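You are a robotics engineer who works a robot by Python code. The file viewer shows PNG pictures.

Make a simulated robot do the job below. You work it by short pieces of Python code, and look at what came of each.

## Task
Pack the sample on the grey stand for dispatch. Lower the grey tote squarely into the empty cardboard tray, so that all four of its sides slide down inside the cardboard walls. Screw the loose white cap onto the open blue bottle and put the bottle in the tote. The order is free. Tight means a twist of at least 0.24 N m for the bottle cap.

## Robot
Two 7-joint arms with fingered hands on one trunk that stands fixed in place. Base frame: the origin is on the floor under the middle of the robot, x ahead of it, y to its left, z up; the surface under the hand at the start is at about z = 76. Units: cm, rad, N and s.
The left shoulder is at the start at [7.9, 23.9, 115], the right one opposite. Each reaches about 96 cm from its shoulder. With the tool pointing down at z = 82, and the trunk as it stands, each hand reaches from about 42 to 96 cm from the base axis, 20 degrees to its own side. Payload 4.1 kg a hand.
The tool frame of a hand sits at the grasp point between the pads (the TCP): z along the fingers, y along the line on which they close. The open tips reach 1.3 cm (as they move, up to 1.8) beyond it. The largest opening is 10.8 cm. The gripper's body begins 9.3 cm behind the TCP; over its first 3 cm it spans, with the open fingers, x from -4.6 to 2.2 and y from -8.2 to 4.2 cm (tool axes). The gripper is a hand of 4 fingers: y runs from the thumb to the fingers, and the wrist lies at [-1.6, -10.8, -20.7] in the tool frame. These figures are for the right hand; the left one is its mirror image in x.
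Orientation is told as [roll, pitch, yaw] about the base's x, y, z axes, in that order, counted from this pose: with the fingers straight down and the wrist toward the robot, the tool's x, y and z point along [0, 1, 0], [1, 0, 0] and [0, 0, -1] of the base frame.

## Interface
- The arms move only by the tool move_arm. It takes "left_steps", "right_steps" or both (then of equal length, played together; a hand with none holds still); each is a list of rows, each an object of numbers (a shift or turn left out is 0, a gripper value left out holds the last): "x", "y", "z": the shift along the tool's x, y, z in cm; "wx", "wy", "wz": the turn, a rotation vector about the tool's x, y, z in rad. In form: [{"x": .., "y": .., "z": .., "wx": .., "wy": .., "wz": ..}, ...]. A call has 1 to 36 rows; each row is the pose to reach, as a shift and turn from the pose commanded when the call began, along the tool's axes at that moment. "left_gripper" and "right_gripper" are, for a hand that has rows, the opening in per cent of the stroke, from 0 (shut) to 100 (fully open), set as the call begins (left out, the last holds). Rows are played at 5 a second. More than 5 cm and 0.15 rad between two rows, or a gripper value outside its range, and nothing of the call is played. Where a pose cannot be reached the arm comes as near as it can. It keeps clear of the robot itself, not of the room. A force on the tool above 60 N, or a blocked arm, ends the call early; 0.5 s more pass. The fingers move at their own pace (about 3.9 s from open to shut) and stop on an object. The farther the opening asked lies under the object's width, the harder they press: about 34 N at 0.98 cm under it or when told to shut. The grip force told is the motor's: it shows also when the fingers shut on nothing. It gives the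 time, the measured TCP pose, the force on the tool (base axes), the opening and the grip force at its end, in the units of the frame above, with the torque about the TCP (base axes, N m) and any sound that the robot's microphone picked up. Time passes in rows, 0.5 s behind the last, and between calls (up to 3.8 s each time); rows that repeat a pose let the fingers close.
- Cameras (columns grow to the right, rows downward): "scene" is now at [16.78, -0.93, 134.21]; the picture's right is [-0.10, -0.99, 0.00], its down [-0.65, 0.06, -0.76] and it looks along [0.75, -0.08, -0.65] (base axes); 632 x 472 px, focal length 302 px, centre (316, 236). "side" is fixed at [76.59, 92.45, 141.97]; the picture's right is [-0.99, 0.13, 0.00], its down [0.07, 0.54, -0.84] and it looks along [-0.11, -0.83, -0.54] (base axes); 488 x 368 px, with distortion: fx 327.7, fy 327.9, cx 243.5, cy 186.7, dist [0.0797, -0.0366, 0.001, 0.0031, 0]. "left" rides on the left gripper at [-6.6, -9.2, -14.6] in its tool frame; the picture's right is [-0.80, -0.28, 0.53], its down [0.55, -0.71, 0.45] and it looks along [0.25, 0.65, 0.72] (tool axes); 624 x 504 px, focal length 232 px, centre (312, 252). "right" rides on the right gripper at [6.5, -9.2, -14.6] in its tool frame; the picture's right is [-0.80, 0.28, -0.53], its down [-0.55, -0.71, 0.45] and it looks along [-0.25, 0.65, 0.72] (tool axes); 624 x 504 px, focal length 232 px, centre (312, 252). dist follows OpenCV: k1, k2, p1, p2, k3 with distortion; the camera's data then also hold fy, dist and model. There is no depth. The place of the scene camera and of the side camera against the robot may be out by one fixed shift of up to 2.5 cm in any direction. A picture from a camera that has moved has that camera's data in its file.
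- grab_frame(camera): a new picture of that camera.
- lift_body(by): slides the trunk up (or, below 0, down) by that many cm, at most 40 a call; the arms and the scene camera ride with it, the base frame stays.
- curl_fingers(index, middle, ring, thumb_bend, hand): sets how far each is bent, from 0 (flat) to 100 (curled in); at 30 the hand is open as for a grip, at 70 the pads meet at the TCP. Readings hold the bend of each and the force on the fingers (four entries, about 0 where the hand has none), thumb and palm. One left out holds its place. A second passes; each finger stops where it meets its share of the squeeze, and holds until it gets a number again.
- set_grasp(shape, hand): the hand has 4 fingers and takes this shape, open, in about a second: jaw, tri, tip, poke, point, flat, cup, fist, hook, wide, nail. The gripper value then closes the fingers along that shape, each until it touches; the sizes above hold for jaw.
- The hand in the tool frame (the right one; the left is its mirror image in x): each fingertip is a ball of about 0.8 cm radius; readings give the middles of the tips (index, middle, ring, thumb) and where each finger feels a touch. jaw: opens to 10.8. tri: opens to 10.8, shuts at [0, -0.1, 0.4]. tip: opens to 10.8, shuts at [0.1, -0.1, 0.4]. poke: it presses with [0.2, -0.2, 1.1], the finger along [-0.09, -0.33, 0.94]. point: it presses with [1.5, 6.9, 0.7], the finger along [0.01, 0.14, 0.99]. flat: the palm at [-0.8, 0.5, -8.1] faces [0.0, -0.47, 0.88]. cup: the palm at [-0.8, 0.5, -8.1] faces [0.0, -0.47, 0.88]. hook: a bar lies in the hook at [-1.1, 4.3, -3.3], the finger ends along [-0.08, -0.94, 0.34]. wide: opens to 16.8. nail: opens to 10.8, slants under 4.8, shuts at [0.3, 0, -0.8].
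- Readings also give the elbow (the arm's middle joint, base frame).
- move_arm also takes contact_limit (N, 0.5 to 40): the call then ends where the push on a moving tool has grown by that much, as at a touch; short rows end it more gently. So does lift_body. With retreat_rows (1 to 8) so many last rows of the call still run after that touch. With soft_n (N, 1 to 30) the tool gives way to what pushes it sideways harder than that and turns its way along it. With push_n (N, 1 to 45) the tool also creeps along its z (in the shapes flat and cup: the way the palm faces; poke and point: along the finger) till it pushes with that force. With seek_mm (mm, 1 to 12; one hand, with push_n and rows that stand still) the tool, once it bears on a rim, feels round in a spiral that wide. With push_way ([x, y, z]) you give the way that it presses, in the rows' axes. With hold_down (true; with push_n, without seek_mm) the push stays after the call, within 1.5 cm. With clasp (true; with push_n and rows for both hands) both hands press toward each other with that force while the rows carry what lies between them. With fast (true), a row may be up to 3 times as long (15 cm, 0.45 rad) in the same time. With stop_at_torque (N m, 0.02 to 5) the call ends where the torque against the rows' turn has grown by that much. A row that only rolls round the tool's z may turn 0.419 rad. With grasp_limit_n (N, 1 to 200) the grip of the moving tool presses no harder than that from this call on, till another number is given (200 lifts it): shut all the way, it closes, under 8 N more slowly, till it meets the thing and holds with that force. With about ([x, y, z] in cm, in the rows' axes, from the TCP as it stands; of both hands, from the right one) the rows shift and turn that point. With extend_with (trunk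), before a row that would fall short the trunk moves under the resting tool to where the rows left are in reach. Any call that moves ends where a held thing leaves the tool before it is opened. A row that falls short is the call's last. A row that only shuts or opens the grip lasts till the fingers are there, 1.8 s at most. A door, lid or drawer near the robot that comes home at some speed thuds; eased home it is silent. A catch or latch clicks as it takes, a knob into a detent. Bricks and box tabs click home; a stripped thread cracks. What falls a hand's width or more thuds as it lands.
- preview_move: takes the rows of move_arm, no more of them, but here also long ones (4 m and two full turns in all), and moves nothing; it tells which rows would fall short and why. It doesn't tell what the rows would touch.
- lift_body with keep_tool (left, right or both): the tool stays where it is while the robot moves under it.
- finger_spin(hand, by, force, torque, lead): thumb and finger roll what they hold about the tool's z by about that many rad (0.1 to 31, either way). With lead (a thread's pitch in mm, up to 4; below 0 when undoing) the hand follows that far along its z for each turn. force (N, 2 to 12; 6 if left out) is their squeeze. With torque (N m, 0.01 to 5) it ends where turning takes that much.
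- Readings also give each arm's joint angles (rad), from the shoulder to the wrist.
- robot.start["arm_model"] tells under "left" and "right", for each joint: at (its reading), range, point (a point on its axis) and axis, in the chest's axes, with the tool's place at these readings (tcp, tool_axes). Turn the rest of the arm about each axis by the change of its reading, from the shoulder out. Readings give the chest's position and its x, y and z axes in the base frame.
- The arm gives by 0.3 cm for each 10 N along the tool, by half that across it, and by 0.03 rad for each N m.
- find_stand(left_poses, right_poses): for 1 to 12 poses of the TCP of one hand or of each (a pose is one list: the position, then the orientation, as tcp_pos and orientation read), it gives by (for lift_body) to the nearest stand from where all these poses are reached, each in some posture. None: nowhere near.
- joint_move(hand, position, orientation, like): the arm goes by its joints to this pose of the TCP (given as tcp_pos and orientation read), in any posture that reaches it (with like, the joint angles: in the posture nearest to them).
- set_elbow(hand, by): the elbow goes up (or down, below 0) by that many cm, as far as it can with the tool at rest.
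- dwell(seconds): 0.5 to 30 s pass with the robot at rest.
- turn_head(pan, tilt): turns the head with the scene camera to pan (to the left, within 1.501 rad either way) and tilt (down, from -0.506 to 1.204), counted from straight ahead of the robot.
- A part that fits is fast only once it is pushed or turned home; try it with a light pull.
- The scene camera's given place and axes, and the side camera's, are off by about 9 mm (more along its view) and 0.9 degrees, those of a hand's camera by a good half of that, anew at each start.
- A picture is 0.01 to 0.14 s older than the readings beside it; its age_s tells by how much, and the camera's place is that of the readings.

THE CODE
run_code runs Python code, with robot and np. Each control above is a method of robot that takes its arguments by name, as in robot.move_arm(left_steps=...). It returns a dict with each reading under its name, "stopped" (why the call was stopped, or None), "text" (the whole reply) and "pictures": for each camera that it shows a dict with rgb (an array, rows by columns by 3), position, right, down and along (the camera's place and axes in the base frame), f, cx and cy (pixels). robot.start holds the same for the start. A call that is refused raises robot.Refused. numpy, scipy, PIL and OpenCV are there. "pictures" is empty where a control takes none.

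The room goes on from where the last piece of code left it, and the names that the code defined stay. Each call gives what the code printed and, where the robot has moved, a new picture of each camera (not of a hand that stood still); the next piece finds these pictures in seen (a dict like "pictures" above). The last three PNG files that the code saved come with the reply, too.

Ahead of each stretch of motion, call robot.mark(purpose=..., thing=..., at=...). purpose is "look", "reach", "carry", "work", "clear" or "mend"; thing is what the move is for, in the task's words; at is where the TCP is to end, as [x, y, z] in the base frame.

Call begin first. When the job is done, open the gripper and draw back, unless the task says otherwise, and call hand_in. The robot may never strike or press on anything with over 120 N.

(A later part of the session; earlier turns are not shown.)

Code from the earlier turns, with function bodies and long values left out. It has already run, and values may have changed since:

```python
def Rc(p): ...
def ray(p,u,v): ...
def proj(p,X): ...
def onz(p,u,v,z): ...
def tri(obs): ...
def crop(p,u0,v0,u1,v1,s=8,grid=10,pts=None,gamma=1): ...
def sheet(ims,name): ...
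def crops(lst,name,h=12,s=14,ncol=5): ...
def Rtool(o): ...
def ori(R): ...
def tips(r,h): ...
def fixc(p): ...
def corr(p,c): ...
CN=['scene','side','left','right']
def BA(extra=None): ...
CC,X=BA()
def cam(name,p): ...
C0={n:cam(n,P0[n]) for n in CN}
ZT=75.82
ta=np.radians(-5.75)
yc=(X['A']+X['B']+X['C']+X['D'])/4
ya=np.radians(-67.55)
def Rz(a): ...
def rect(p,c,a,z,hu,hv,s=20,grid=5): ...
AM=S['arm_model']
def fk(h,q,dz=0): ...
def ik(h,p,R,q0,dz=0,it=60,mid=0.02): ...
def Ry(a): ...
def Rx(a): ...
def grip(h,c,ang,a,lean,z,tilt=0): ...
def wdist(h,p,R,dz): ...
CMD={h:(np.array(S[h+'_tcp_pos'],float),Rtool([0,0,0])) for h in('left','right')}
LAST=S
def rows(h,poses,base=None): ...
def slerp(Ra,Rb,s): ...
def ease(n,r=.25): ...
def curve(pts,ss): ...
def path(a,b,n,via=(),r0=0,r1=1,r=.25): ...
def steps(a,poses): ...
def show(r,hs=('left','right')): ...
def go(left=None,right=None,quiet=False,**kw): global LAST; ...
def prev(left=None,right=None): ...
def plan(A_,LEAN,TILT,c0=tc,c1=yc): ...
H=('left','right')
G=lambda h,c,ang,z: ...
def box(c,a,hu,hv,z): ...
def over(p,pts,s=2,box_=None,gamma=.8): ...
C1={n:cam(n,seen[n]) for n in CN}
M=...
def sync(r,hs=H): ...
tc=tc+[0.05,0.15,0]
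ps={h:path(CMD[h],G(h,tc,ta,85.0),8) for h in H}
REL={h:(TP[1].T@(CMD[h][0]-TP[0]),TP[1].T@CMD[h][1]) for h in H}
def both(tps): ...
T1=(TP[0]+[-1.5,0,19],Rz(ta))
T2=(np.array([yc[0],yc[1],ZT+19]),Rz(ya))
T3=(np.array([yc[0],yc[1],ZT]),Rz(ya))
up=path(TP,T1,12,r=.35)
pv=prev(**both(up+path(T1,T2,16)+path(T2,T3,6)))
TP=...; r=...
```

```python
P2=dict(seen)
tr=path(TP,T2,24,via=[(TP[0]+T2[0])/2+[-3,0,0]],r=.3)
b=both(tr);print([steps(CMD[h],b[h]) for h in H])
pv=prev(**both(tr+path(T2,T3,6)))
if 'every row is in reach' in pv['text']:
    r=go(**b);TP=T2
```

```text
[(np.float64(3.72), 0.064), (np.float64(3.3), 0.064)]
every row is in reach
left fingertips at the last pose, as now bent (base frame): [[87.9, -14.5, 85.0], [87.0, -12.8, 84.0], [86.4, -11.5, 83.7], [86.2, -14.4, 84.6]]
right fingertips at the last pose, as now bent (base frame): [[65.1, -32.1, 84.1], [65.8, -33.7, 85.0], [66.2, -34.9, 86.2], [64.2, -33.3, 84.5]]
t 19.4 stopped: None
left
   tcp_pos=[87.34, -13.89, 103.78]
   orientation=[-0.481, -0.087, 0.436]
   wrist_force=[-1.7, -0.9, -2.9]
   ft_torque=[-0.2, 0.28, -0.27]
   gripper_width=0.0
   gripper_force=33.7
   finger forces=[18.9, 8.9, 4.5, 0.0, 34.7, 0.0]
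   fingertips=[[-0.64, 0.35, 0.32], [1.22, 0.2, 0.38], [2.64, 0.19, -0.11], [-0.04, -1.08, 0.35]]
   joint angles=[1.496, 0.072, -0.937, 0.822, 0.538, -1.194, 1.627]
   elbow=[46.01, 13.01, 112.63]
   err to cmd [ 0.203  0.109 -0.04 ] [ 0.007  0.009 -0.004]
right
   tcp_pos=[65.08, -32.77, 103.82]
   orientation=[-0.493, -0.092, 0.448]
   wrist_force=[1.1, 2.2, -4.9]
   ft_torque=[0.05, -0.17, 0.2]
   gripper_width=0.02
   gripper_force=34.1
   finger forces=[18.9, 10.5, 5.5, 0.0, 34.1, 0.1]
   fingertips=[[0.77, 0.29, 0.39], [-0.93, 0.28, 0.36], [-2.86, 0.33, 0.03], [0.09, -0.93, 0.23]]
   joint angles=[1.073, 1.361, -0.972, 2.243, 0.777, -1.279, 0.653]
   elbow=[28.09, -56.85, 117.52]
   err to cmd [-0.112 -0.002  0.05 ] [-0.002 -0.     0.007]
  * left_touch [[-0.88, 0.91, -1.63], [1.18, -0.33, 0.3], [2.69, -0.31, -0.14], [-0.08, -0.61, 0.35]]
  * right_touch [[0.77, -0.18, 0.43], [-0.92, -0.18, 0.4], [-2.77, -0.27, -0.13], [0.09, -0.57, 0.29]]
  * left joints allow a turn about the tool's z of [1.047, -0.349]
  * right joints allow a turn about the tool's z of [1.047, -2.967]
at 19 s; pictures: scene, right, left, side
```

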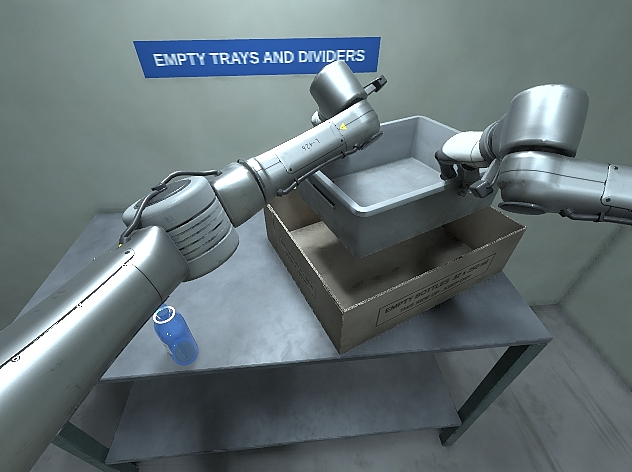

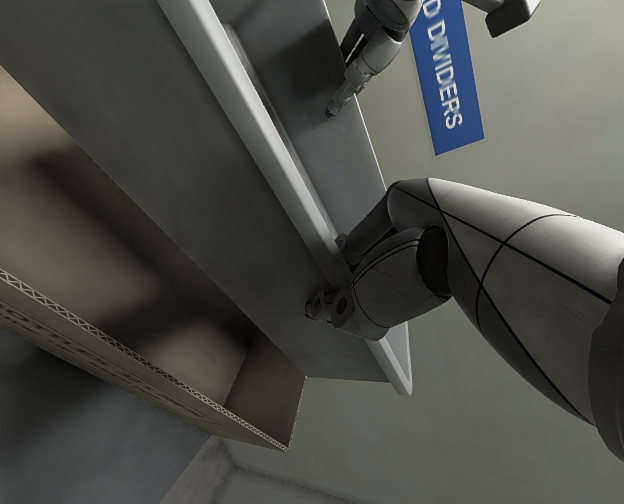

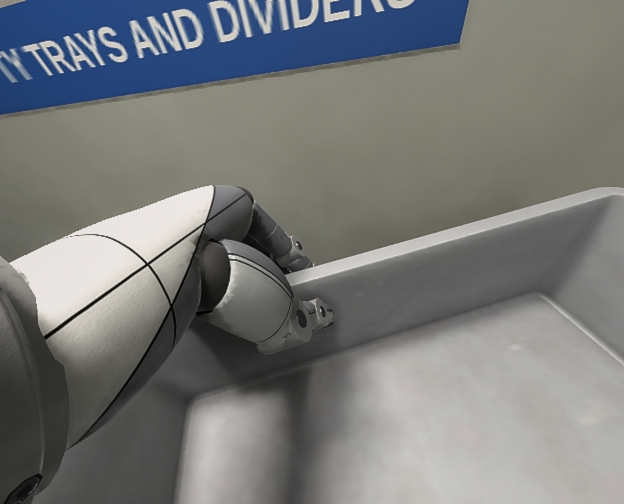

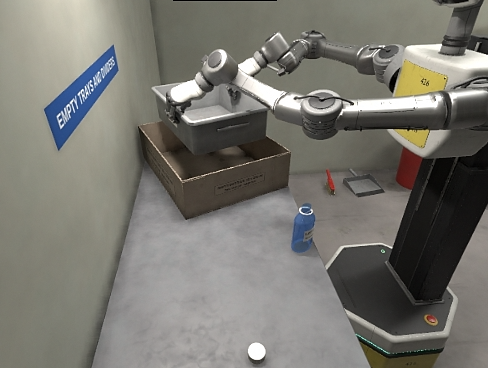

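```python
P3=dict(seen);C3={n:cam(n,seen[n]) for n in CN}
M=np.vstack([box(yc,ya,20,15,87.85+19),box(yc,ya,18.7,13.75,87.85+19),box(yc,ya,19,14,ZT+19),box(yc,ya,25.15,20.7,90.83)])
over(C3['right'],M).save('a.png')
sheet([over(C3['scene'],M,4,(255,100,535,360)),over(C3['side'],M,4,(125,30,310,230))],'c.png')
```

```text
at 19 s; pictures: a.png, c.png
```

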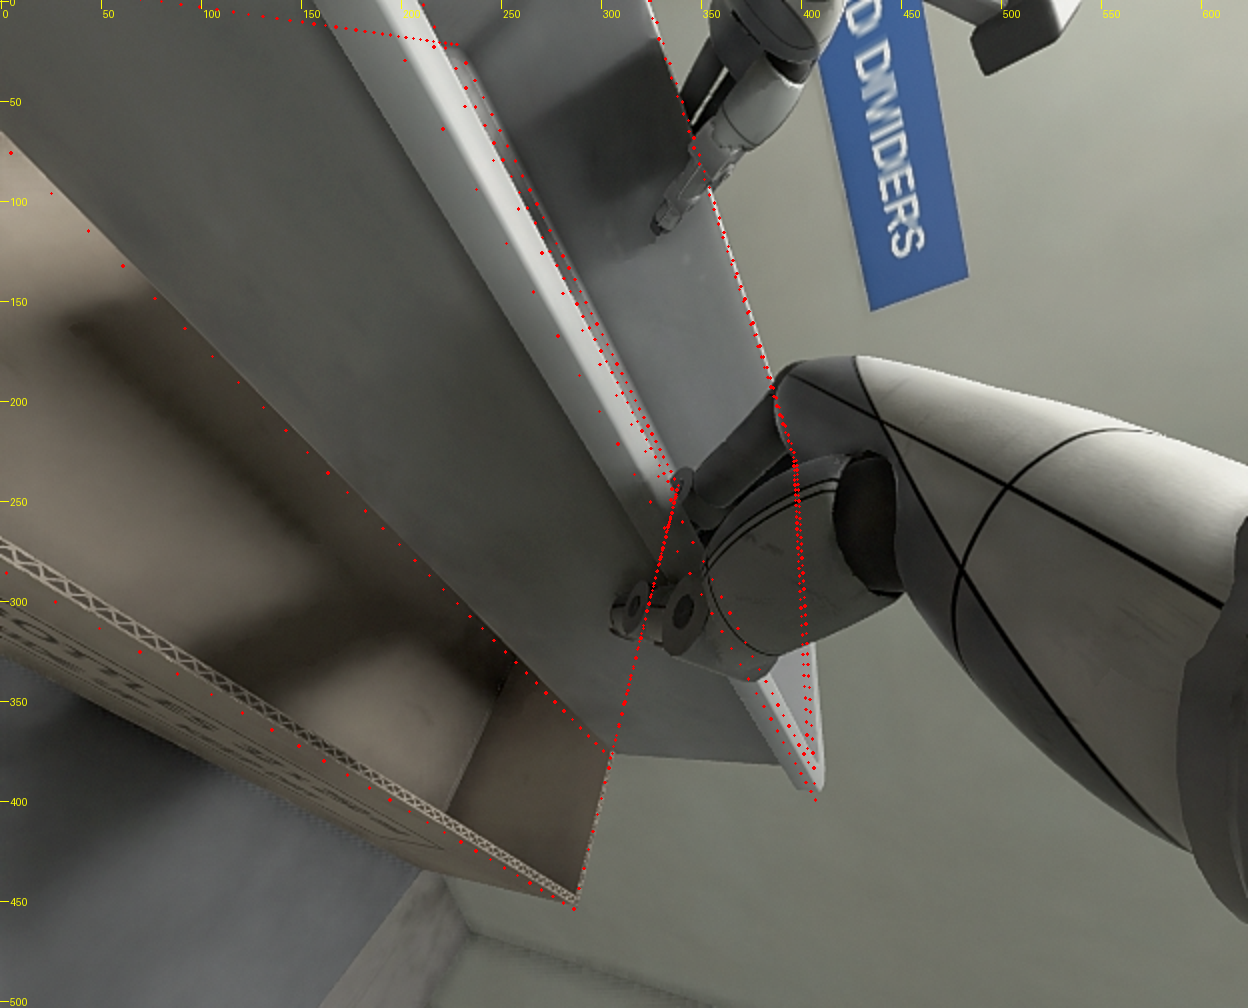

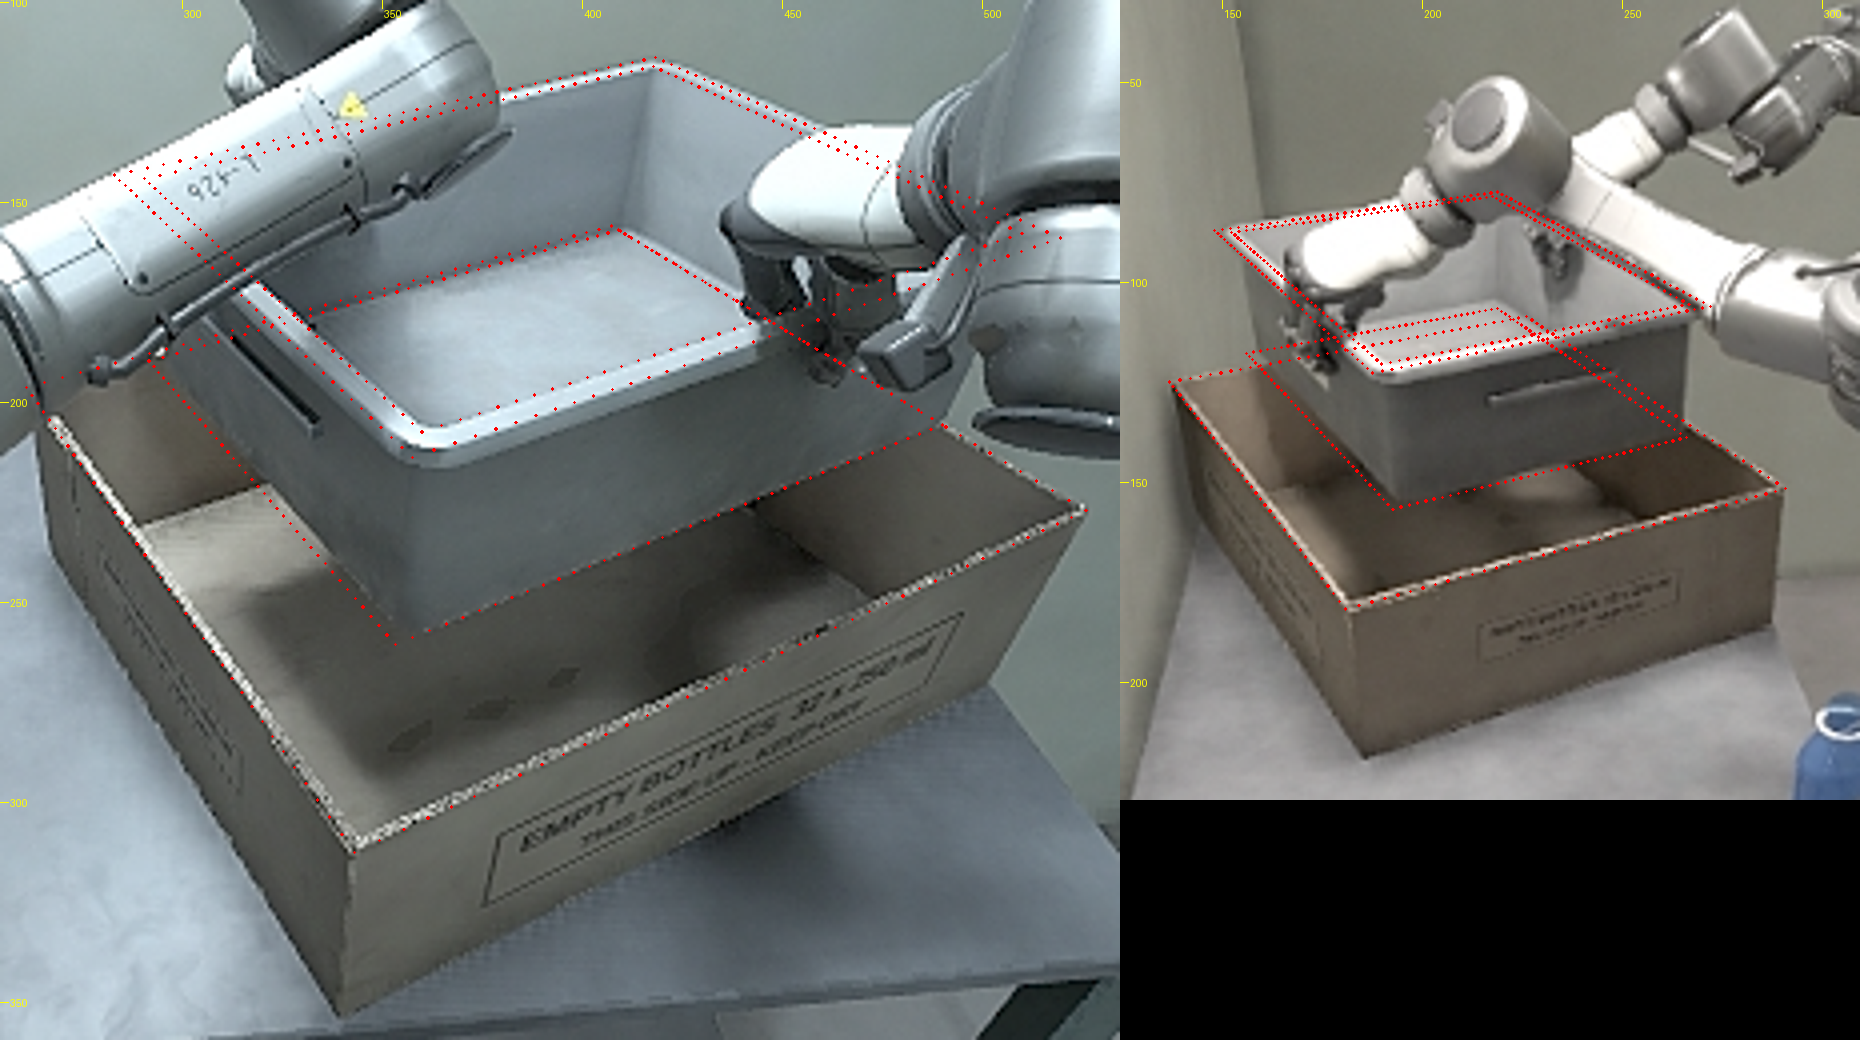

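```python
yc2=yc+Rz(ya)@[-0.4,0.55,0]
Ta=(np.array([yc2[0],yc2[1],ZT+3.2]),Rz(ya));Tb=(np.array([yc2[0],yc2[1],ZT+0.1]),Rz(ya))
d1=path(TP,Ta,11,r=.35);d2=path(Ta,Tb,10,r=.01)
pv=prev(**both(d1+d2))
if 'every row is in reach' in pv['text']:
    r=go(**both(d1));TP=Ta
    if not r['stopped'] and max(np.linalg.norm(r[h+'_wrist_force']) for h in H)<11:
        r=go(**both(d2),contact_limit=5)
```

```text
every row is in reach
left fingertips at the last pose, as now bent (base frame): [[88.2, -13.7, 85.0], [87.4, -12.3, 84.1], [86.7, -10.8, 83.9], [86.6, -13.8, 84.7]]
right fingertips at the last pose, as now bent (base frame): [[65.5, -31.6, 84.3], [66.1, -33.0, 85.1], [66.6, -34.4, 86.3], [64.5, -32.7, 84.6]]
t 22.1 stopped: None
left
   tcp_pos=[87.56, -13.38, 88.05]
   orientation=[-0.481, -0.092, 0.439]
   wrist_force=[-0.4, -1.3, -3.3]
   ft_torque=[-0.19, 0.36, -0.21]
   gripper_width=0.0
   gripper_force=33.2
   finger forces=[19.9, 7.0, 5.3, 0.1, 33.9, 0.0]
   fingertips=[[-0.82, 0.53, 0.44], [0.97, 0.28, 0.37], [2.81, 0.15, 0.09], [-0.09, -1.08, 0.23]]
   joint angles=[1.312, -0.003, -1.063, 0.684, 0.405, -0.955, 1.738]
   elbow=[43.97, 12.28, 104.5]
   err to cmd [0.067 0.04  0.03 ] [ 0.009  0.005 -0.001]
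right
   tcp_pos=[65.33, -32.29, 88.1]
   orientation=[-0.494, -0.091, 0.443]
   wrist_force=[0.6, 0.0, -5.0]
   ft_torque=[0.04, -0.12, 0.24]
   gripper_width=0.02
   gripper_force=33.6
   finger forces=[17.8, 10.3, 6.4, 0.1, 34.5, 0.0]
   fingertips=[[0.77, 0.29, 0.39], [-0.93, 0.28, 0.36], [-2.7, 0.3, -0.03], [0.09, -0.93, 0.23]]
   joint angles=[0.817, 1.218, -1.1, 2.142, 0.377, -1.15, 0.775]
   elbow=[28.01, -56.01, 107.66]
   err to cmd [-0.217 -0.102  0.13 ] [-0.003 -0.     0.002]
  * left_touch [[-0.98, 1.01, -1.51], [0.98, -0.31, 0.26], [2.77, -0.32, -0.02], [-0.15, -0.54, 0.29]]
  * right_touch [[0.85, -0.16, 0.51], [-0.92, -0.18, 0.32], [-2.73, -0.23, -0.04], [0.09, -0.53, 0.33]]
  * left joints allow a turn about the tool's z of [1.047, -0.175]
  * right joints allow a turn about the tool's z of [1.222, -3.142]
t 24.9 stopped: stopped in row 10 (left hand): the force on the tool changed by as much as was asked; the commanded pose now lies on the row's line, as far along as the tool got
left
   tcp_pos=[87.68, -13.41, 85.25]
   orientation=[-0.487, -0.089, 0.439]
   wrist_force=[-0.7, -1.2, -4.1]
   ft_torque=[-0.26, 0.37, -0.18]
   gripper_width=0.0
   gripper_force=33.6
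   finger forces=[20.6, 7.5, 5.9, 0.1, 34.5, 0.1]
   fingertips=[[-0.82, 0.53, 0.44], [0.97, 0.28, 0.37], [2.63, 0.22, -0.06], [-0.09, -1.08, 0.23]]
   joint angles=[1.33, -0.003, -1.255, 0.625, 0.51, -0.857, 1.838]
   elbow=[43.99, 11.89, 105.11]
   err to cmd [0. 0. 0.] [0. 0. 0.]
right
   tcp_pos=[65.57, -32.37, 85.34]
   orientation=[-0.492, -0.091, 0.443]
   wrist_force=[1.1, 1.6, -5.4]
   ft_torque=[0.08, -0.11, 0.18]
   gripper_width=0.02
   gripper_force=33.3
   finger forces=[17.6, 10.4, 6.0, 0.0, 33.8, 0.0]
   fingertips=[[0.93, 0.3, 0.34], [-0.93, 0.28, 0.36], [-2.7, 0.3, -0.03], [0.09, -0.93, 0.23]]
   joint angles=[0.768, 1.183, -1.112, 2.098, 0.309, -1.119, 0.787]
   elbow=[27.97, -55.78, 106.35]
   err to cmd [0. 0. 0.] [0. 0. 0.]
  * left_touch [[-0.99, 1.0, -1.44], [1.04, -0.29, 0.27], [2.7, -0.26, -0.26], [-0.13, -0.57, 0.23]]
  * right_touch [[0.88, -0.26, 0.38], [-0.91, -0.23, 0.21], [-2.69, -0.19, -0.13], [0.07, -0.53, 0.34]]
  * left joints allow a turn about the tool's z of [1.047, -0.175]
  * right joints allow a turn about the tool's z of [1.571, -3.142]
  * stopped in row 10 (left hand) the force on the tool changed by as much as was asked; the commanded pose now lies on the row's line, as far along as the tool got
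at 25 s; pictures: scene, right, left, side
```

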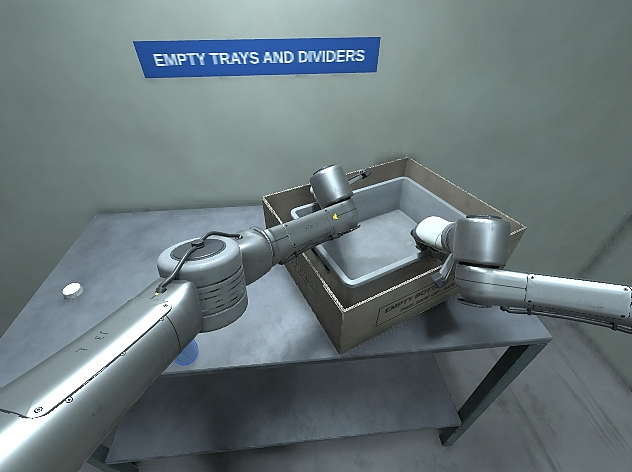

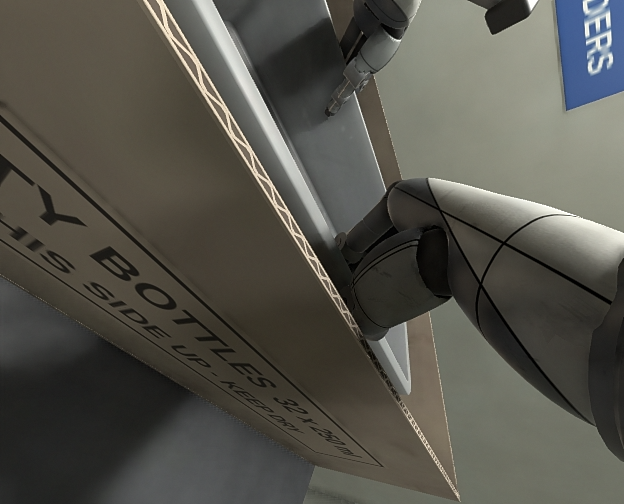

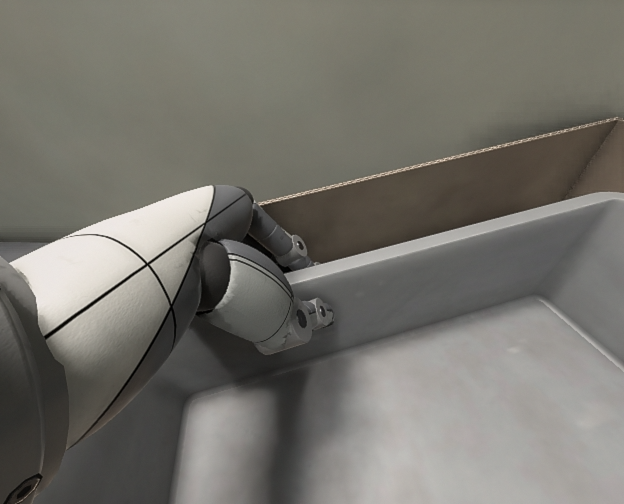

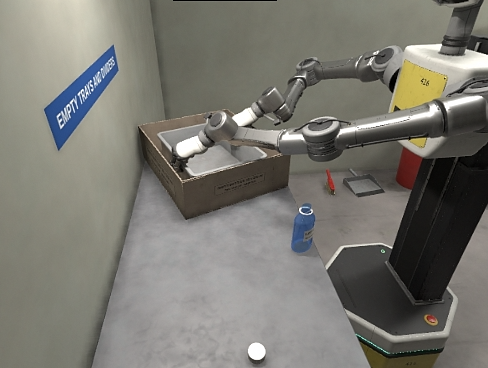

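```python
P4=dict(seen)
def circ(c,r,z,n=48):
    t=np.linspace(0,2*np.pi,n,endpoint=False);return np.c_[c[0]+r*np.cos(t),c[1]+r*np.sin(t),z+0*t]
bc=X['ring'].copy();cp=X['cap'].copy()
M=np.vstack([circ(bc,3.2,ZT),circ(bc,3.2,86),circ(bc,1.85,89.26,24),circ(bc,1.4,91,24)])
C2={n:cam(n,P2[n]) for n in CN}
sheet([over(C2['scene'],M,9,(145,295,210,375)),over(C0['left'],M,8,(495,255,575,335)),over(C0['side'],M,11,(283,195,325,260))],'a.png')
M=np.vstack([circ(cp,1.9,ZT,24),circ(cp,1.9,cp[2],24)])
sheet([over(C2['scene'],M,14,(55,272,95,312)),over(C0['left'],M,14,(320,282,360,322)),over(C0['side'],M,14,(237,328,277,368))],'b.png')
for h in H:
    m=AM[h];p5,a5,p6,a6=[np.array(v) for v in(m['point'][4],m['axis'][4],m['point'][5],m['axis'][5])]
    print(h,(p5-p6)@a6,(p5-p6)@a5,(p5-p6)@np.cross(a5,a6))
def side(az,dn):
    z=np.array([np.cos(az)*np.cos(dn),np.sin(az)*np.cos(dn),-np.sin(dn)]);y=np.array([np.sin(az),-np.cos(az),0]);return np.c_[np.cross(y,z),y,z]
for az in(50,65,80,95):
  for dn in(10,25):
    q=LAST['right_joint angles'];e=(np.array([bc[0],bc[1],83]),side(np.radians(az),np.radians(dn)))
    for p,R in path(CMD['right'],e,14,via=[CMD['right'][0]+[0,0,18],e[0]-10*e[1][:,2]+[0,0,18]]): q,er=ik('right',p,R,q)
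    t,R,pts,ax=fk('right',q);print(az,dn,round(er,2),q.round(2),'elbow',pts[3].round(0),'p6',pts[5].round(0),'a6',ax[5].round(2))
```

```text
left 6.517693 22.444927 0.0012082891000006347
right -6.515096999999997 -22.447054 0.0012197618000037627
50 10 0.0 [ 0.18 -0.19 -1.08  1.42 -1.26 -0.96  2.82] elbow [ 15. -14.  79.] p6 [30. 15. 85.] a6 [ 0.18 -0.18  0.97]
50 25 0.0 [ 0.83 -0.01 -1.58  1.62 -0.44 -1.63  2.95] elbow [ 35. -17.  88.] p6 [30. 16. 90.] a6 [0.32 0.14 0.94]
65 10 0.01 [ 0.12 -0.14 -0.97  1.53 -1.08 -0.6   2.57] elbow [ 13. -16.  78.] p6 [33. 10. 85.] a6 [ 0.32 -0.34  0.88]
65 25 0.0 [ 0.65  0.09 -1.4   1.7  -0.54 -1.25  2.67] elbow [ 31. -22.  84.] p6 [33. 11. 90.] a6 [ 0.38 -0.04  0.92]
80 10 0.01 [ 0.23 -0.01 -0.99  1.61 -0.67 -0.45  2.32] elbow [ 18. -21.  78.] p6 [37.  6. 85.] a6 [ 0.52 -0.42  0.74]
80 25 0.0 [ 0.55  0.15 -1.25  1.74 -0.42 -0.9   2.36] elbow [ 29. -25.  83.] p6 [37.  7. 90.] a6 [ 0.54 -0.18  0.82]
95 10 0.0 [ 0.34  0.08 -0.98  1.68 -0.   -0.36  1.79] elbow [ 22. -24.  79.] p6 [42.  3. 85.] a6 [ 0.82 -0.47  0.32]
95 25 0.0 [ 0.52  0.17 -1.11  1.77 -0.05 -0.67  1.91] elbow [ 28. -26.  82.] p6 [42.  4. 90.] a6 [ 0.78 -0.3   0.54]
at 25 s; pictures: a.png, b.png
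```

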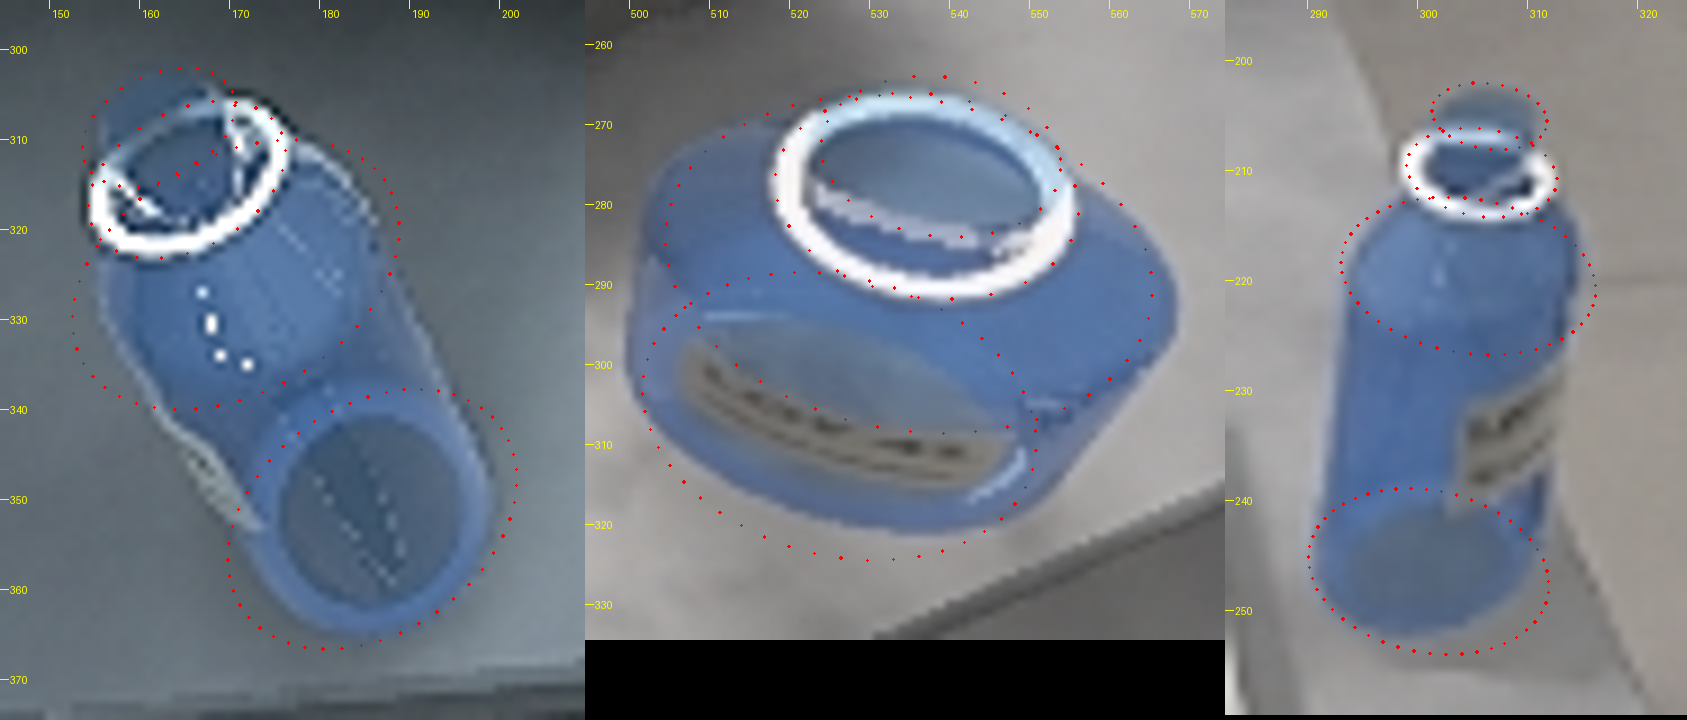

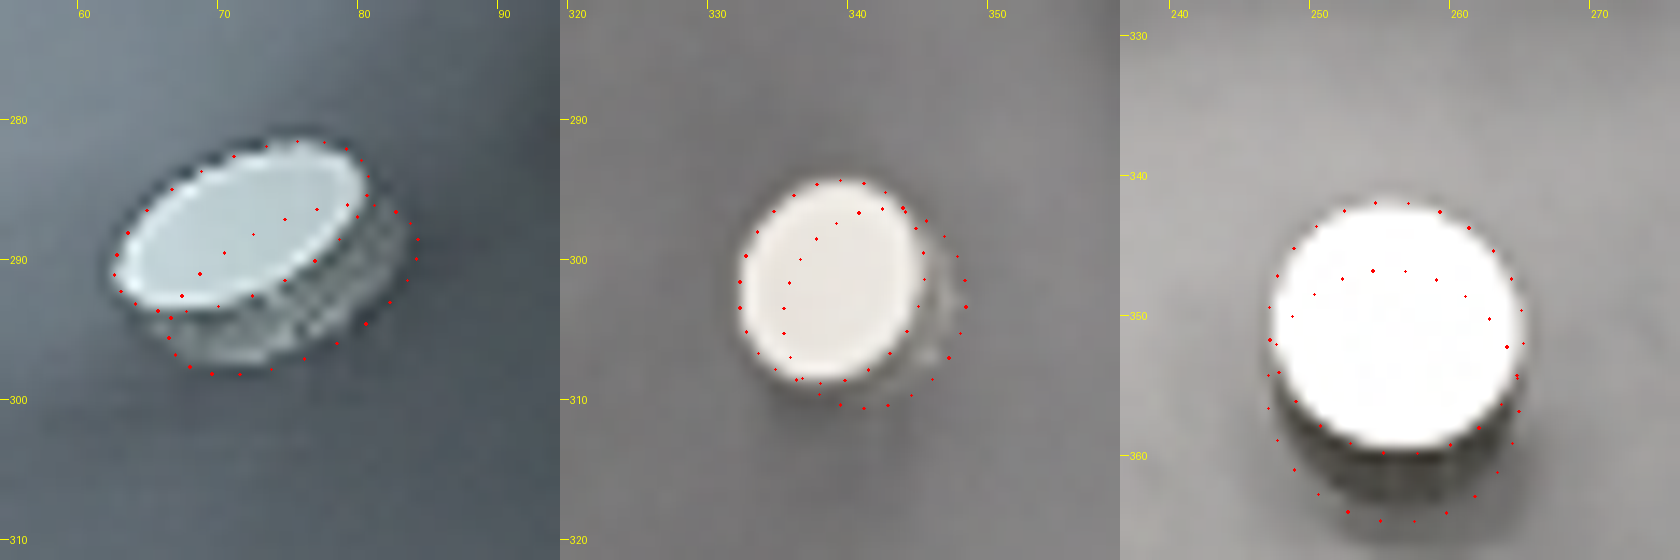

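```python
def ell(c,a,b,ph,z,n=48):
    t=np.linspace(0,2*np.pi,n,endpoint=False);return np.c_[a*np.cos(t),b*np.sin(t),0*t]@Rz(ph).T+[c[0],c[1],z]
ims=[rect(C2['scene'],bc,0,76.1,6,6,35,1),rect(C0['side'],bc,0,76.1,6,6,35,1),rect(C0['left'],bc,0,76.1,6,6,35,1),rect(C0['left'],bc,0,86,6,6,35,1)]
sheet(ims,'a.png')
upL=(CMD['left'][0]+[0,0,11],CMD['left'][1]);upR=(CMD['right'][0]+[0,0,11],CMD['right'][1])
eL=(np.array([cp[0],cp[1],86]),Rtool([0,0,0.5]))
pl=[upL]+path(upL,eL,10,via=[upL[0]+[-3,10,8],eL[0]+[0,-10,18]],r=.01)+[eL]
for az in(47,55,65,75):
  for dn in(10,20,30):
    e=(np.array([bc[0],bc[1],82.5]),side(np.radians(az),np.radians(dn)));pre=(e[0]-6*e[1][:,2]+[0,0,3],e[1])
    pr=[upR]+path(upR,pre,10,via=[upR[0]+[-3,3,8],pre[0]+[0,-10,16]],r=.01)+[e]
    print(az,dn,robot.preview_move(left_steps=rows('left',pl),right_steps=rows('right',pr))['text'].split('left fingertips')[0])
```

```text
47 10 every row is in reach

47 20 right hand would fall short: row 6 (row 6: joint 4, 6 at its end (1 is at the shoulder); short by 3.2 cm and 0.105 rad; another posture of the arm reaches the last pose; with extend_with the robot looks for a place from which the rows are in reach)

47 30 right hand would fall short: row 6, 7, 10, 11 (row 6: joint 4, 6 at its end (1 is at the shoulder); short by 4.0 cm and 0.105 rad; another posture of the arm reaches the last pose; with extend_with the robot looks for a place from which the rows are in reach)

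55 10 every row is in reach

55 20 every row is in reach

55 30 every row is in reach

65 10 every row is in reach

65 20 every row is in reach

65 30 every row is in reach

75 10 every row is in reach

75 20 every row is in reach

75 30 every row is in reach
at 25 s; pictures: scene, side, a.png
```

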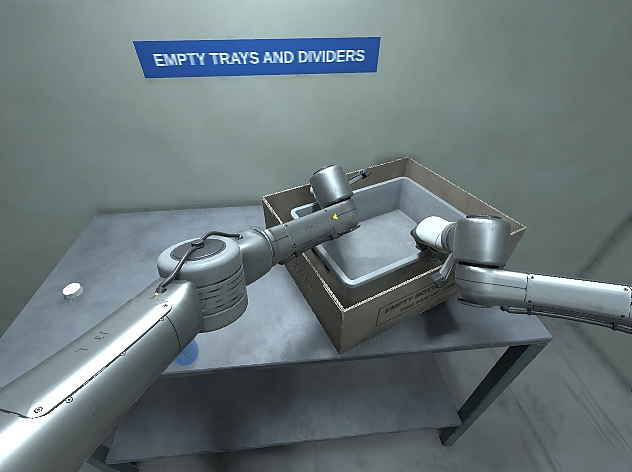

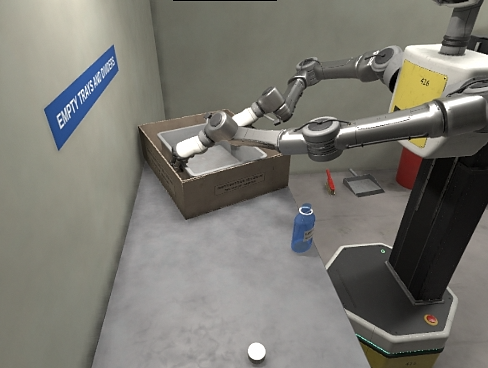

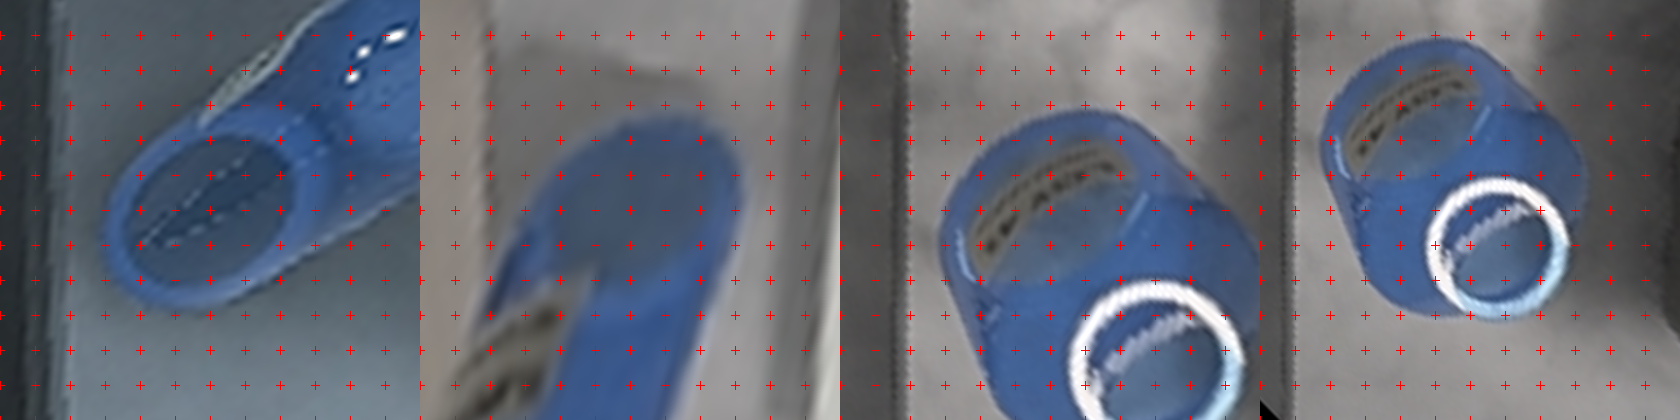

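```python
def sdbox(Q,c,a,half):
    d=np.abs((Q-c)@Rz(a))-half; return np.linalg.norm(np.maximum(d,0),axis=1)+np.minimum(d.max(1),0)
OB={'table':(np.array([75.3,5,73.3]),0,np.array([28.7,60,2.5])),'tray':(np.array([yc[0],yc[1],83.3]),ya,np.array([25.2,20.7,7.55])),
    'bottle':(np.array([bc[0],bc[1],83.4]),.65,np.array([3.5,2.7,7.6])),'wall':(np.array([110,0,100]),0,np.array([5.2,200,100]))}
def body(h,q,dz=0):
    t,R,p,a=fk(h,q,dz);s=1 if h=='right' else -1
    w=p[5]-s*6.5*a[5]; hd=(p[6]-p[5])/np.linalg.norm(p[6]-p[5])
    L=lambda x,y:np.linspace(x,y,8);T=lambda v:t+R@(np.array(v)*[s,1,1])
    return {'upper':(L(p[2],p[3]),6),'elbow':(L(p[3]-4*a[3],p[3]+4*a[3]),6),'fore':(L(p[4],w),4.2),'j6':(L(p[5],w-s*1.5*a[5]),4.3),'wrist':(L(p[5]-3*hd,p[6]+3*hd),4.6),
      'cam':(L(T([6.5,-9.6,-15.2]),T([1,-10,-20])),2),'palm':(L(T([-1.4,-7,-16]),T([-1.4,1,-9.5])),3.8),
      'fing':(np.vstack([L(T([x,2.5,-8.5]),T([x,6.2,.4])) for x in(1,-3.5)]+[L(T([0,-4,-9]),T([-.7,-6.1,.2]))]),1.2)}
def clear(h,poses,q=None,dz=0):
    q=np.array(LAST[h+'_joint angles']) if q is None else q;best={}
    for i,(p,R) in enumerate(poses):
        q0=q;q,e=ik(h,p,R,q,dz)
        if e>.3:print('ik err',i,round(e,1))
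        if np.abs(q-q0).max()>.3: print('fast',i,(q-q0).round(2))
        for n,(Q,rr) in body(h,q,dz).items():
            for o,b in OB.items():
                d=sdbox(Q,*b).min()-rr
                if d<best.get((o,n),(5,))[0]:best[(o,n)]=(round(float(d),1),i)
    print(h,best,'q',q.round(2));return q
upL=(CMD['left'][0]+[0,0,9.5],CMD['left'][1]);upR=(CMD['right'][0]+[0,0,9.5],CMD['right'][1])
eL=(np.array([cp[0],cp[1],84]),Rtool([0,0,0.3]))
eR=(np.array([bc[0],bc[1],82.6]),side(np.radians(52),np.radians(14)));preR=(eR[0]-6*eR[1][:,2]+[0,0,1],eR[1])
pl=path(upL,eL,28,via=[upL[0]+[-3,4,7],eL[0]+[0,-8,18]],r=.2)
pr=path(upR,preR,28,via=[upR[0]+[0,1,9],np.array([58,-5,106]),preR[0]+[-2,-9,9]],r=.2,r0=.05,r1=.95)
print(steps(upL,pl),steps(upR,pr))
clear('left',[upL]+pl);clear('right',[upR]+pr+[eR])
print(np.array([p for p,R in pr]).round(0).tolist())
prev(left=[upL]+pl+[eL],right=[upR]+pr+[eR]);
```

```text
(np.float64(3.53), 0.023) (np.float64(2.99), 0.099)
left {('tray', 'fing'): (1.3, 0)} q [ 0.76  1.31 -0.97  1.55  0.92 -0.87  0.94]
right {('tray', 'fing'): (2.4, 0), ('bottle', 'fing'): (0.8, 29), ('table', 'fing'): (2.1, 29), ('table', 'palm'): (4.0, 29), ('bottle', 'palm'): (1.7, 29)} q [ 0.55 -0.02 -1.41  1.51 -0.85 -1.33  2.94]
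[[66.0, -32.0, 95.0], [66.0, -32.0, 96.0], [65.0, -32.0, 97.0], [65.0, -31.0, 99.0], [65.0, -30.0, 101.0], [64.0, -27.0, 102.0], [64.0, -25.0, 104.0], [63.0, -22.0, 104.0], [62.0, -19.0, 105.0], [61.0, -16.0, 105.0], [60.0, -13.0, 105.0], [59.0, -11.0, 105.0], [58.0, -8.0, 105.0], [57.0, -5.0, 104.0], [55.0, -3.0, 103.0], [54.0, -0.0, 102.0], [52.0, 2.0, 101.0], [51.0, 4.0, 99.0], [50.0, 6.0, 97.0], [49.0, 8.0, 96.0], [48.0, 10.0, 94.0], [47.0, 13.0, 92.0], [47.0, 15.0, 90.0], [47.0, 16.0, 88.0], [47.0, 18.0, 87.0], [48.0, 19.0, 86.0], [48.0, 19.0, 85.0], [48.0, 20.0, 85.0]]
every row is in reach
left fingertips at the last pose, as now bent (base frame): [[70.3, 54.6, 83.5], [69.5, 56.2, 83.5], [69.0, 57.8, 84.0], [68.6, 54.8, 83.7]]
right fingertips at the last pose, as now bent (base frame): [[51.8, 24.5, 83.4], [51.5, 24.2, 81.6], [51.0, 23.6, 80.0], [50.6, 25.1, 82.6]]
at 25 s; pictures: scene, side
```

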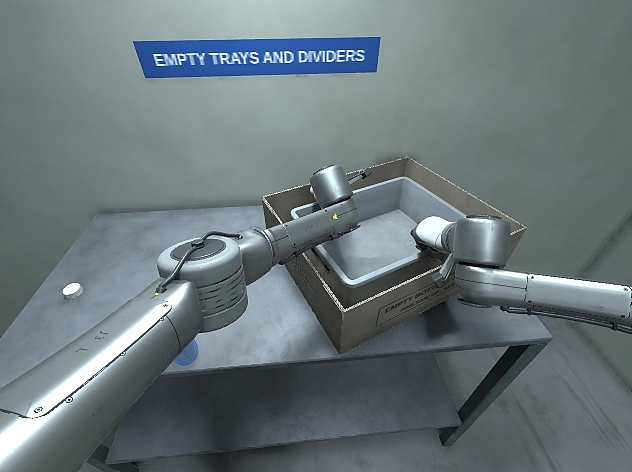

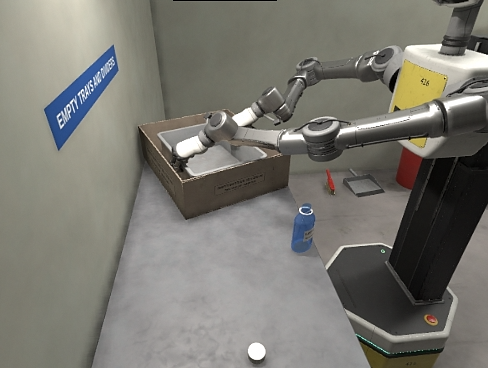

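```python
L3=lambda p:[round(float(v),1) for v in p]
robot.mark(purpose='clear',thing='grey tote',at=L3(upR[0]))
r=go(**{h:[CMD[h]] for h in H},left_gripper=30,right_gripper=40)
if r['left_gripper_width']>2.6 and r['right_gripper_width']>3.8 and not r['stopped']:
    r=go(left=path(CMD['left'],upL,7,r=.4),right=path(CMD['right'],upR,7,r=.4))
```

```text
t 27.5 stopped: None
left
   tcp_pos=[87.48, -12.9, 85.35]
   orientation=[-0.487, -0.089, 0.439]
   wrist_force=[0.2, 0.6, -0.2]
   ft_torque=[0.01, 0.04, -0.01]
   gripper_width=3.41
   gripper_force=0.1
   finger forces=[0.0, 0.1, 0.0, 0.0, 0.0, 0.0]
   fingertips=[[-0.85, 2.46, 0.41], [1.01, 2.43, 0.44], [2.66, 2.38, -0.06], [0.2, -2.57, 0.3]]
   joint angles=[1.325, 0.009, -1.25, 0.648, 0.504, -0.867, 1.838]
   elbow=[43.93, 12.48, 104.66]
   err to cmd [-0.2   0.51  0.1 ] [0. 0. 0.]
right
   tcp_pos=[65.48, -32.18, 85.22]
   orientation=[-0.492, -0.089, 0.443]
   wrist_force=[-0.5, 0.0, 0.4]
   ft_torque=[-0.03, -0.02, -0.01]
   gripper_width=4.32
   gripper_force=0.0
   finger forces=[0.1, 0.0, 0.0, 0.0, 0.0, 0.1]
   fingertips=[[0.89, 2.87, 0.38], [-0.98, 2.86, 0.32], [-2.87, 3.0, 0.02], [-0.13, -2.98, 0.33]]
   joint angles=[0.77, 1.178, -1.112, 2.093, 0.312, -1.119, 0.785]
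   elbow=[28.23, -55.77, 105.98]
   err to cmd [-0.09  0.19 -0.12] [-0.001  0.002  0.   ]
  * left_mean force [-0.2, -0.29, -0.58]
  * right_mean force [0.35, 0.43, -0.93]
  * left joints allow a turn about the tool's z of [1.222, -0.175]
  * right joints allow a turn about the tool's z of [1.571, -3.142]
t 29.5 stopped: None
left
   tcp_pos=[87.29, -13.1, 94.95]
   orientation=[-0.487, -0.089, 0.439]
   wrist_force=[-0.9, -0.5, 0.5]
   ft_torque=[0.0, 0.01, 0.0]
   gripper_width=3.41
   gripper_force=0.2
   finger forces=[0.0, 0.0, 0.0, 0.1, 0.0, 0.0]
   fingertips=[[-0.85, 2.46, 0.41], [1.01, 2.43, 0.44], [2.66, 2.38, -0.06], [0.2, -2.57, 0.3]]
   joint angles=[1.414, 0.108, -1.164, 0.848, 0.567, -1.052, 1.787]
   elbow=[45.91, 15.03, 109.5]
   err to cmd [-0.39  0.31  0.2 ] [0. 0. 0.]
right
   tcp_pos=[65.18, -32.27, 94.89]
   orientation=[-0.492, -0.091, 0.443]
   wrist_force=[0.5, 0.7, -0.1]
   ft_torque=[-0.02, -0.01, 0.03]
   gripper_width=4.32
   gripper_force=0.1
   finger forces=[0.0, 0.0, 0.1, 0.1, 0.0, 0.0]
   fingertips=[[0.89, 2.87, 0.38], [-0.98, 2.86, 0.32], [-2.87, 3.0, 0.02], [-0.13, -2.98, 0.33]]
   joint angles=[0.902, 1.274, -1.031, 2.203, 0.536, -1.215, 0.723]
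   elbow=[28.44, -56.57, 111.73]
   err to cmd [-0.39  0.1   0.05] [0. 0. 0.]
  * left joints allow a turn about the tool's z of [1.047, -0.349]
  * right joints allow a turn about the tool's z of [1.047, -3.142]
at 30 s; pictures: scene, right, left, side
```

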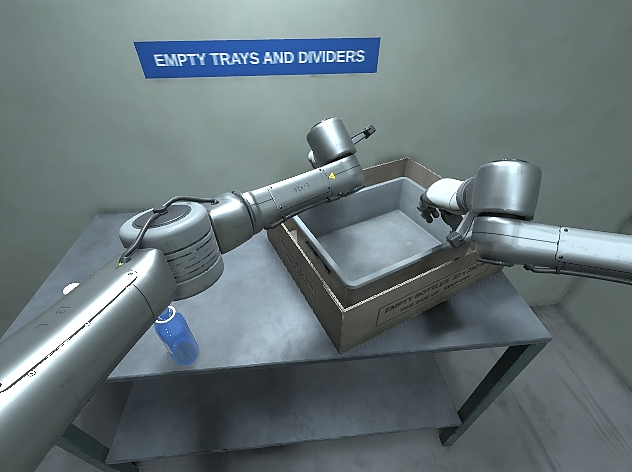

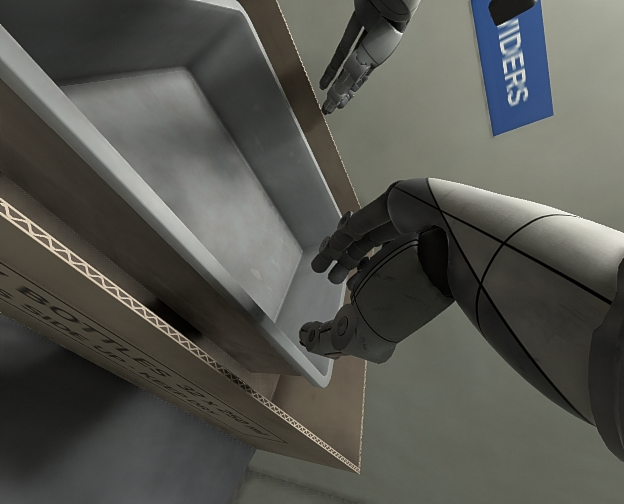

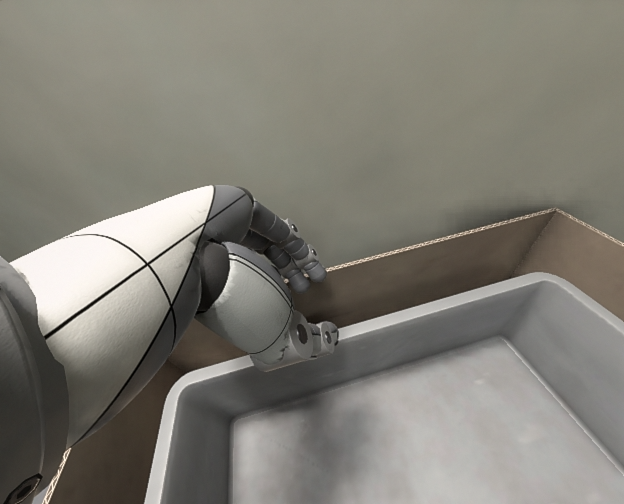

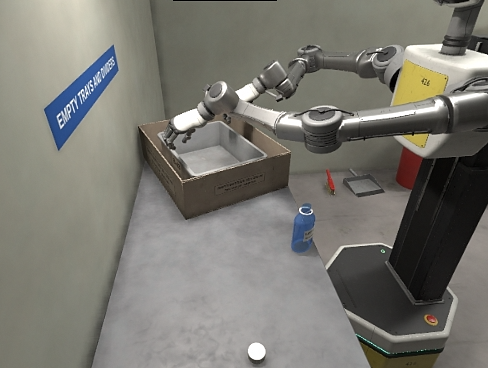

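```python
sync(r)
robot.mark(purpose='reach',thing='white cap (left hand) and blue bottle (right hand)',at=L3([cp[0],cp[1],77.2]))
r=robot.set_grasp(shape='tri',hand='left');show(r,['left'])
pl=path(CMD['left'],eL,27,via=[upL[0]+[-3,4,7],eL[0]+[0,-8,18]],r=.2)
pr=path(CMD['right'],preR,27,via=[upR[0]+[0,1,9],np.array([58,-5,106]),preR[0]+[-2,-9,9]],r=.2,r0=.05,r1=.95)
pv=prev(left=pl+[eL],right=pr+[eR])
if 'every row is in reach' in pv['text']:
    r=go(left=pl,right=pr,left_gripper=56,right_gripper=95)
```

```text
t 30.4 stopped: None
left
   tcp_pos=[87.29, -13.1, 94.94]
   orientation=[-0.487, -0.089, 0.439]
   wrist_force=[0.7, 0.2, -0.3]
   ft_torque=[-0.03, 0.04, -0.01]
   gripper_width=10.42
   gripper_force=0.0
   finger forces=[0.1, 0.0, 0.1, 0.1, 0.0, 0.0]
   fingertips=[[-0.9, 6.09, 0.33], [0.9, 6.09, 0.42], [2.73, -0.77, -5.54], [0.68, -6.1, 0.23]]
   joint angles=[1.414, 0.11, -1.164, 0.848, 0.565, -1.052, 1.787]
   elbow=[45.91, 15.03, 109.5]
   err to cmd [ 0.    0.   -0.01] [0. 0. 0.]
every row is in reach
left fingertips at the last pose, as now bent (base frame): [[76.1, 55.8, 83.4], [75.5, 57.5, 83.4], [68.4, 57.2, 89.3], [63.9, 53.7, 83.5]]
right fingertips at the last pose, as now bent (base frame): [[54.2, 22.8, 83.3], [53.9, 22.5, 81.5], [53.5, 21.8, 79.8], [49.3, 26.2, 82.3]]
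t 36.9 stopped: None
left
   tcp_pos=[69.99, 54.84, 83.83]
   orientation=[-0.009, -0.004, 0.302]
   wrist_force=[0.1, 0.7, 0.3]
   ft_torque=[0.02, 0.02, 0.0]
   gripper_width=5.92
   gripper_force=0.1
   finger forces=[0.0, 0.0, 0.1, 0.0, 0.0, 0.0]
   fingertips=[[-0.92, 3.7, 0.42], [0.95, 3.8, 0.36], [2.73, -0.81, -5.97], [0.36, -3.77, 0.32]]
   joint angles=[0.761, 1.314, -0.981, 1.571, 0.911, -0.864, 0.972]
   elbow=[25.48, 58.25, 109.93]
   err to cmd [ 0.071 -0.145 -0.17 ] [-0.007 -0.006  0.002]
right
   tcp_pos=[47.99, 19.53, 85.0]
   orientation=[1.323, 0.002, -0.667]
   wrist_force=[1.0, 0.6, 0.1]
   ft_torque=[0.0, -0.02, 0.06]
   gripper_width=10.3
   gripper_force=0.1
   finger forces=[0.0, 0.0, 0.0, 0.1, 0.1, 0.0]
   fingertips=[[0.94, 5.92, 0.53], [-1.0, 5.84, 0.42], [-2.78, 5.86, 0.06], [-0.72, -5.9, 0.41]]
   joint angles=[0.513, 0.087, -1.45, 1.759, -0.857, -1.44, 2.857]
   elbow=[26.51, -22.58, 81.58]
   err to cmd [ 0.286  0.018 -0.052] [-0.001  0.004 -0.004]
  * left joints allow a turn about the tool's z of [1.396, -2.094]
  * right joints allow a turn about the tool's z of [0.698, -4.189]
at 37 s; pictures: scene, right, left, side
```

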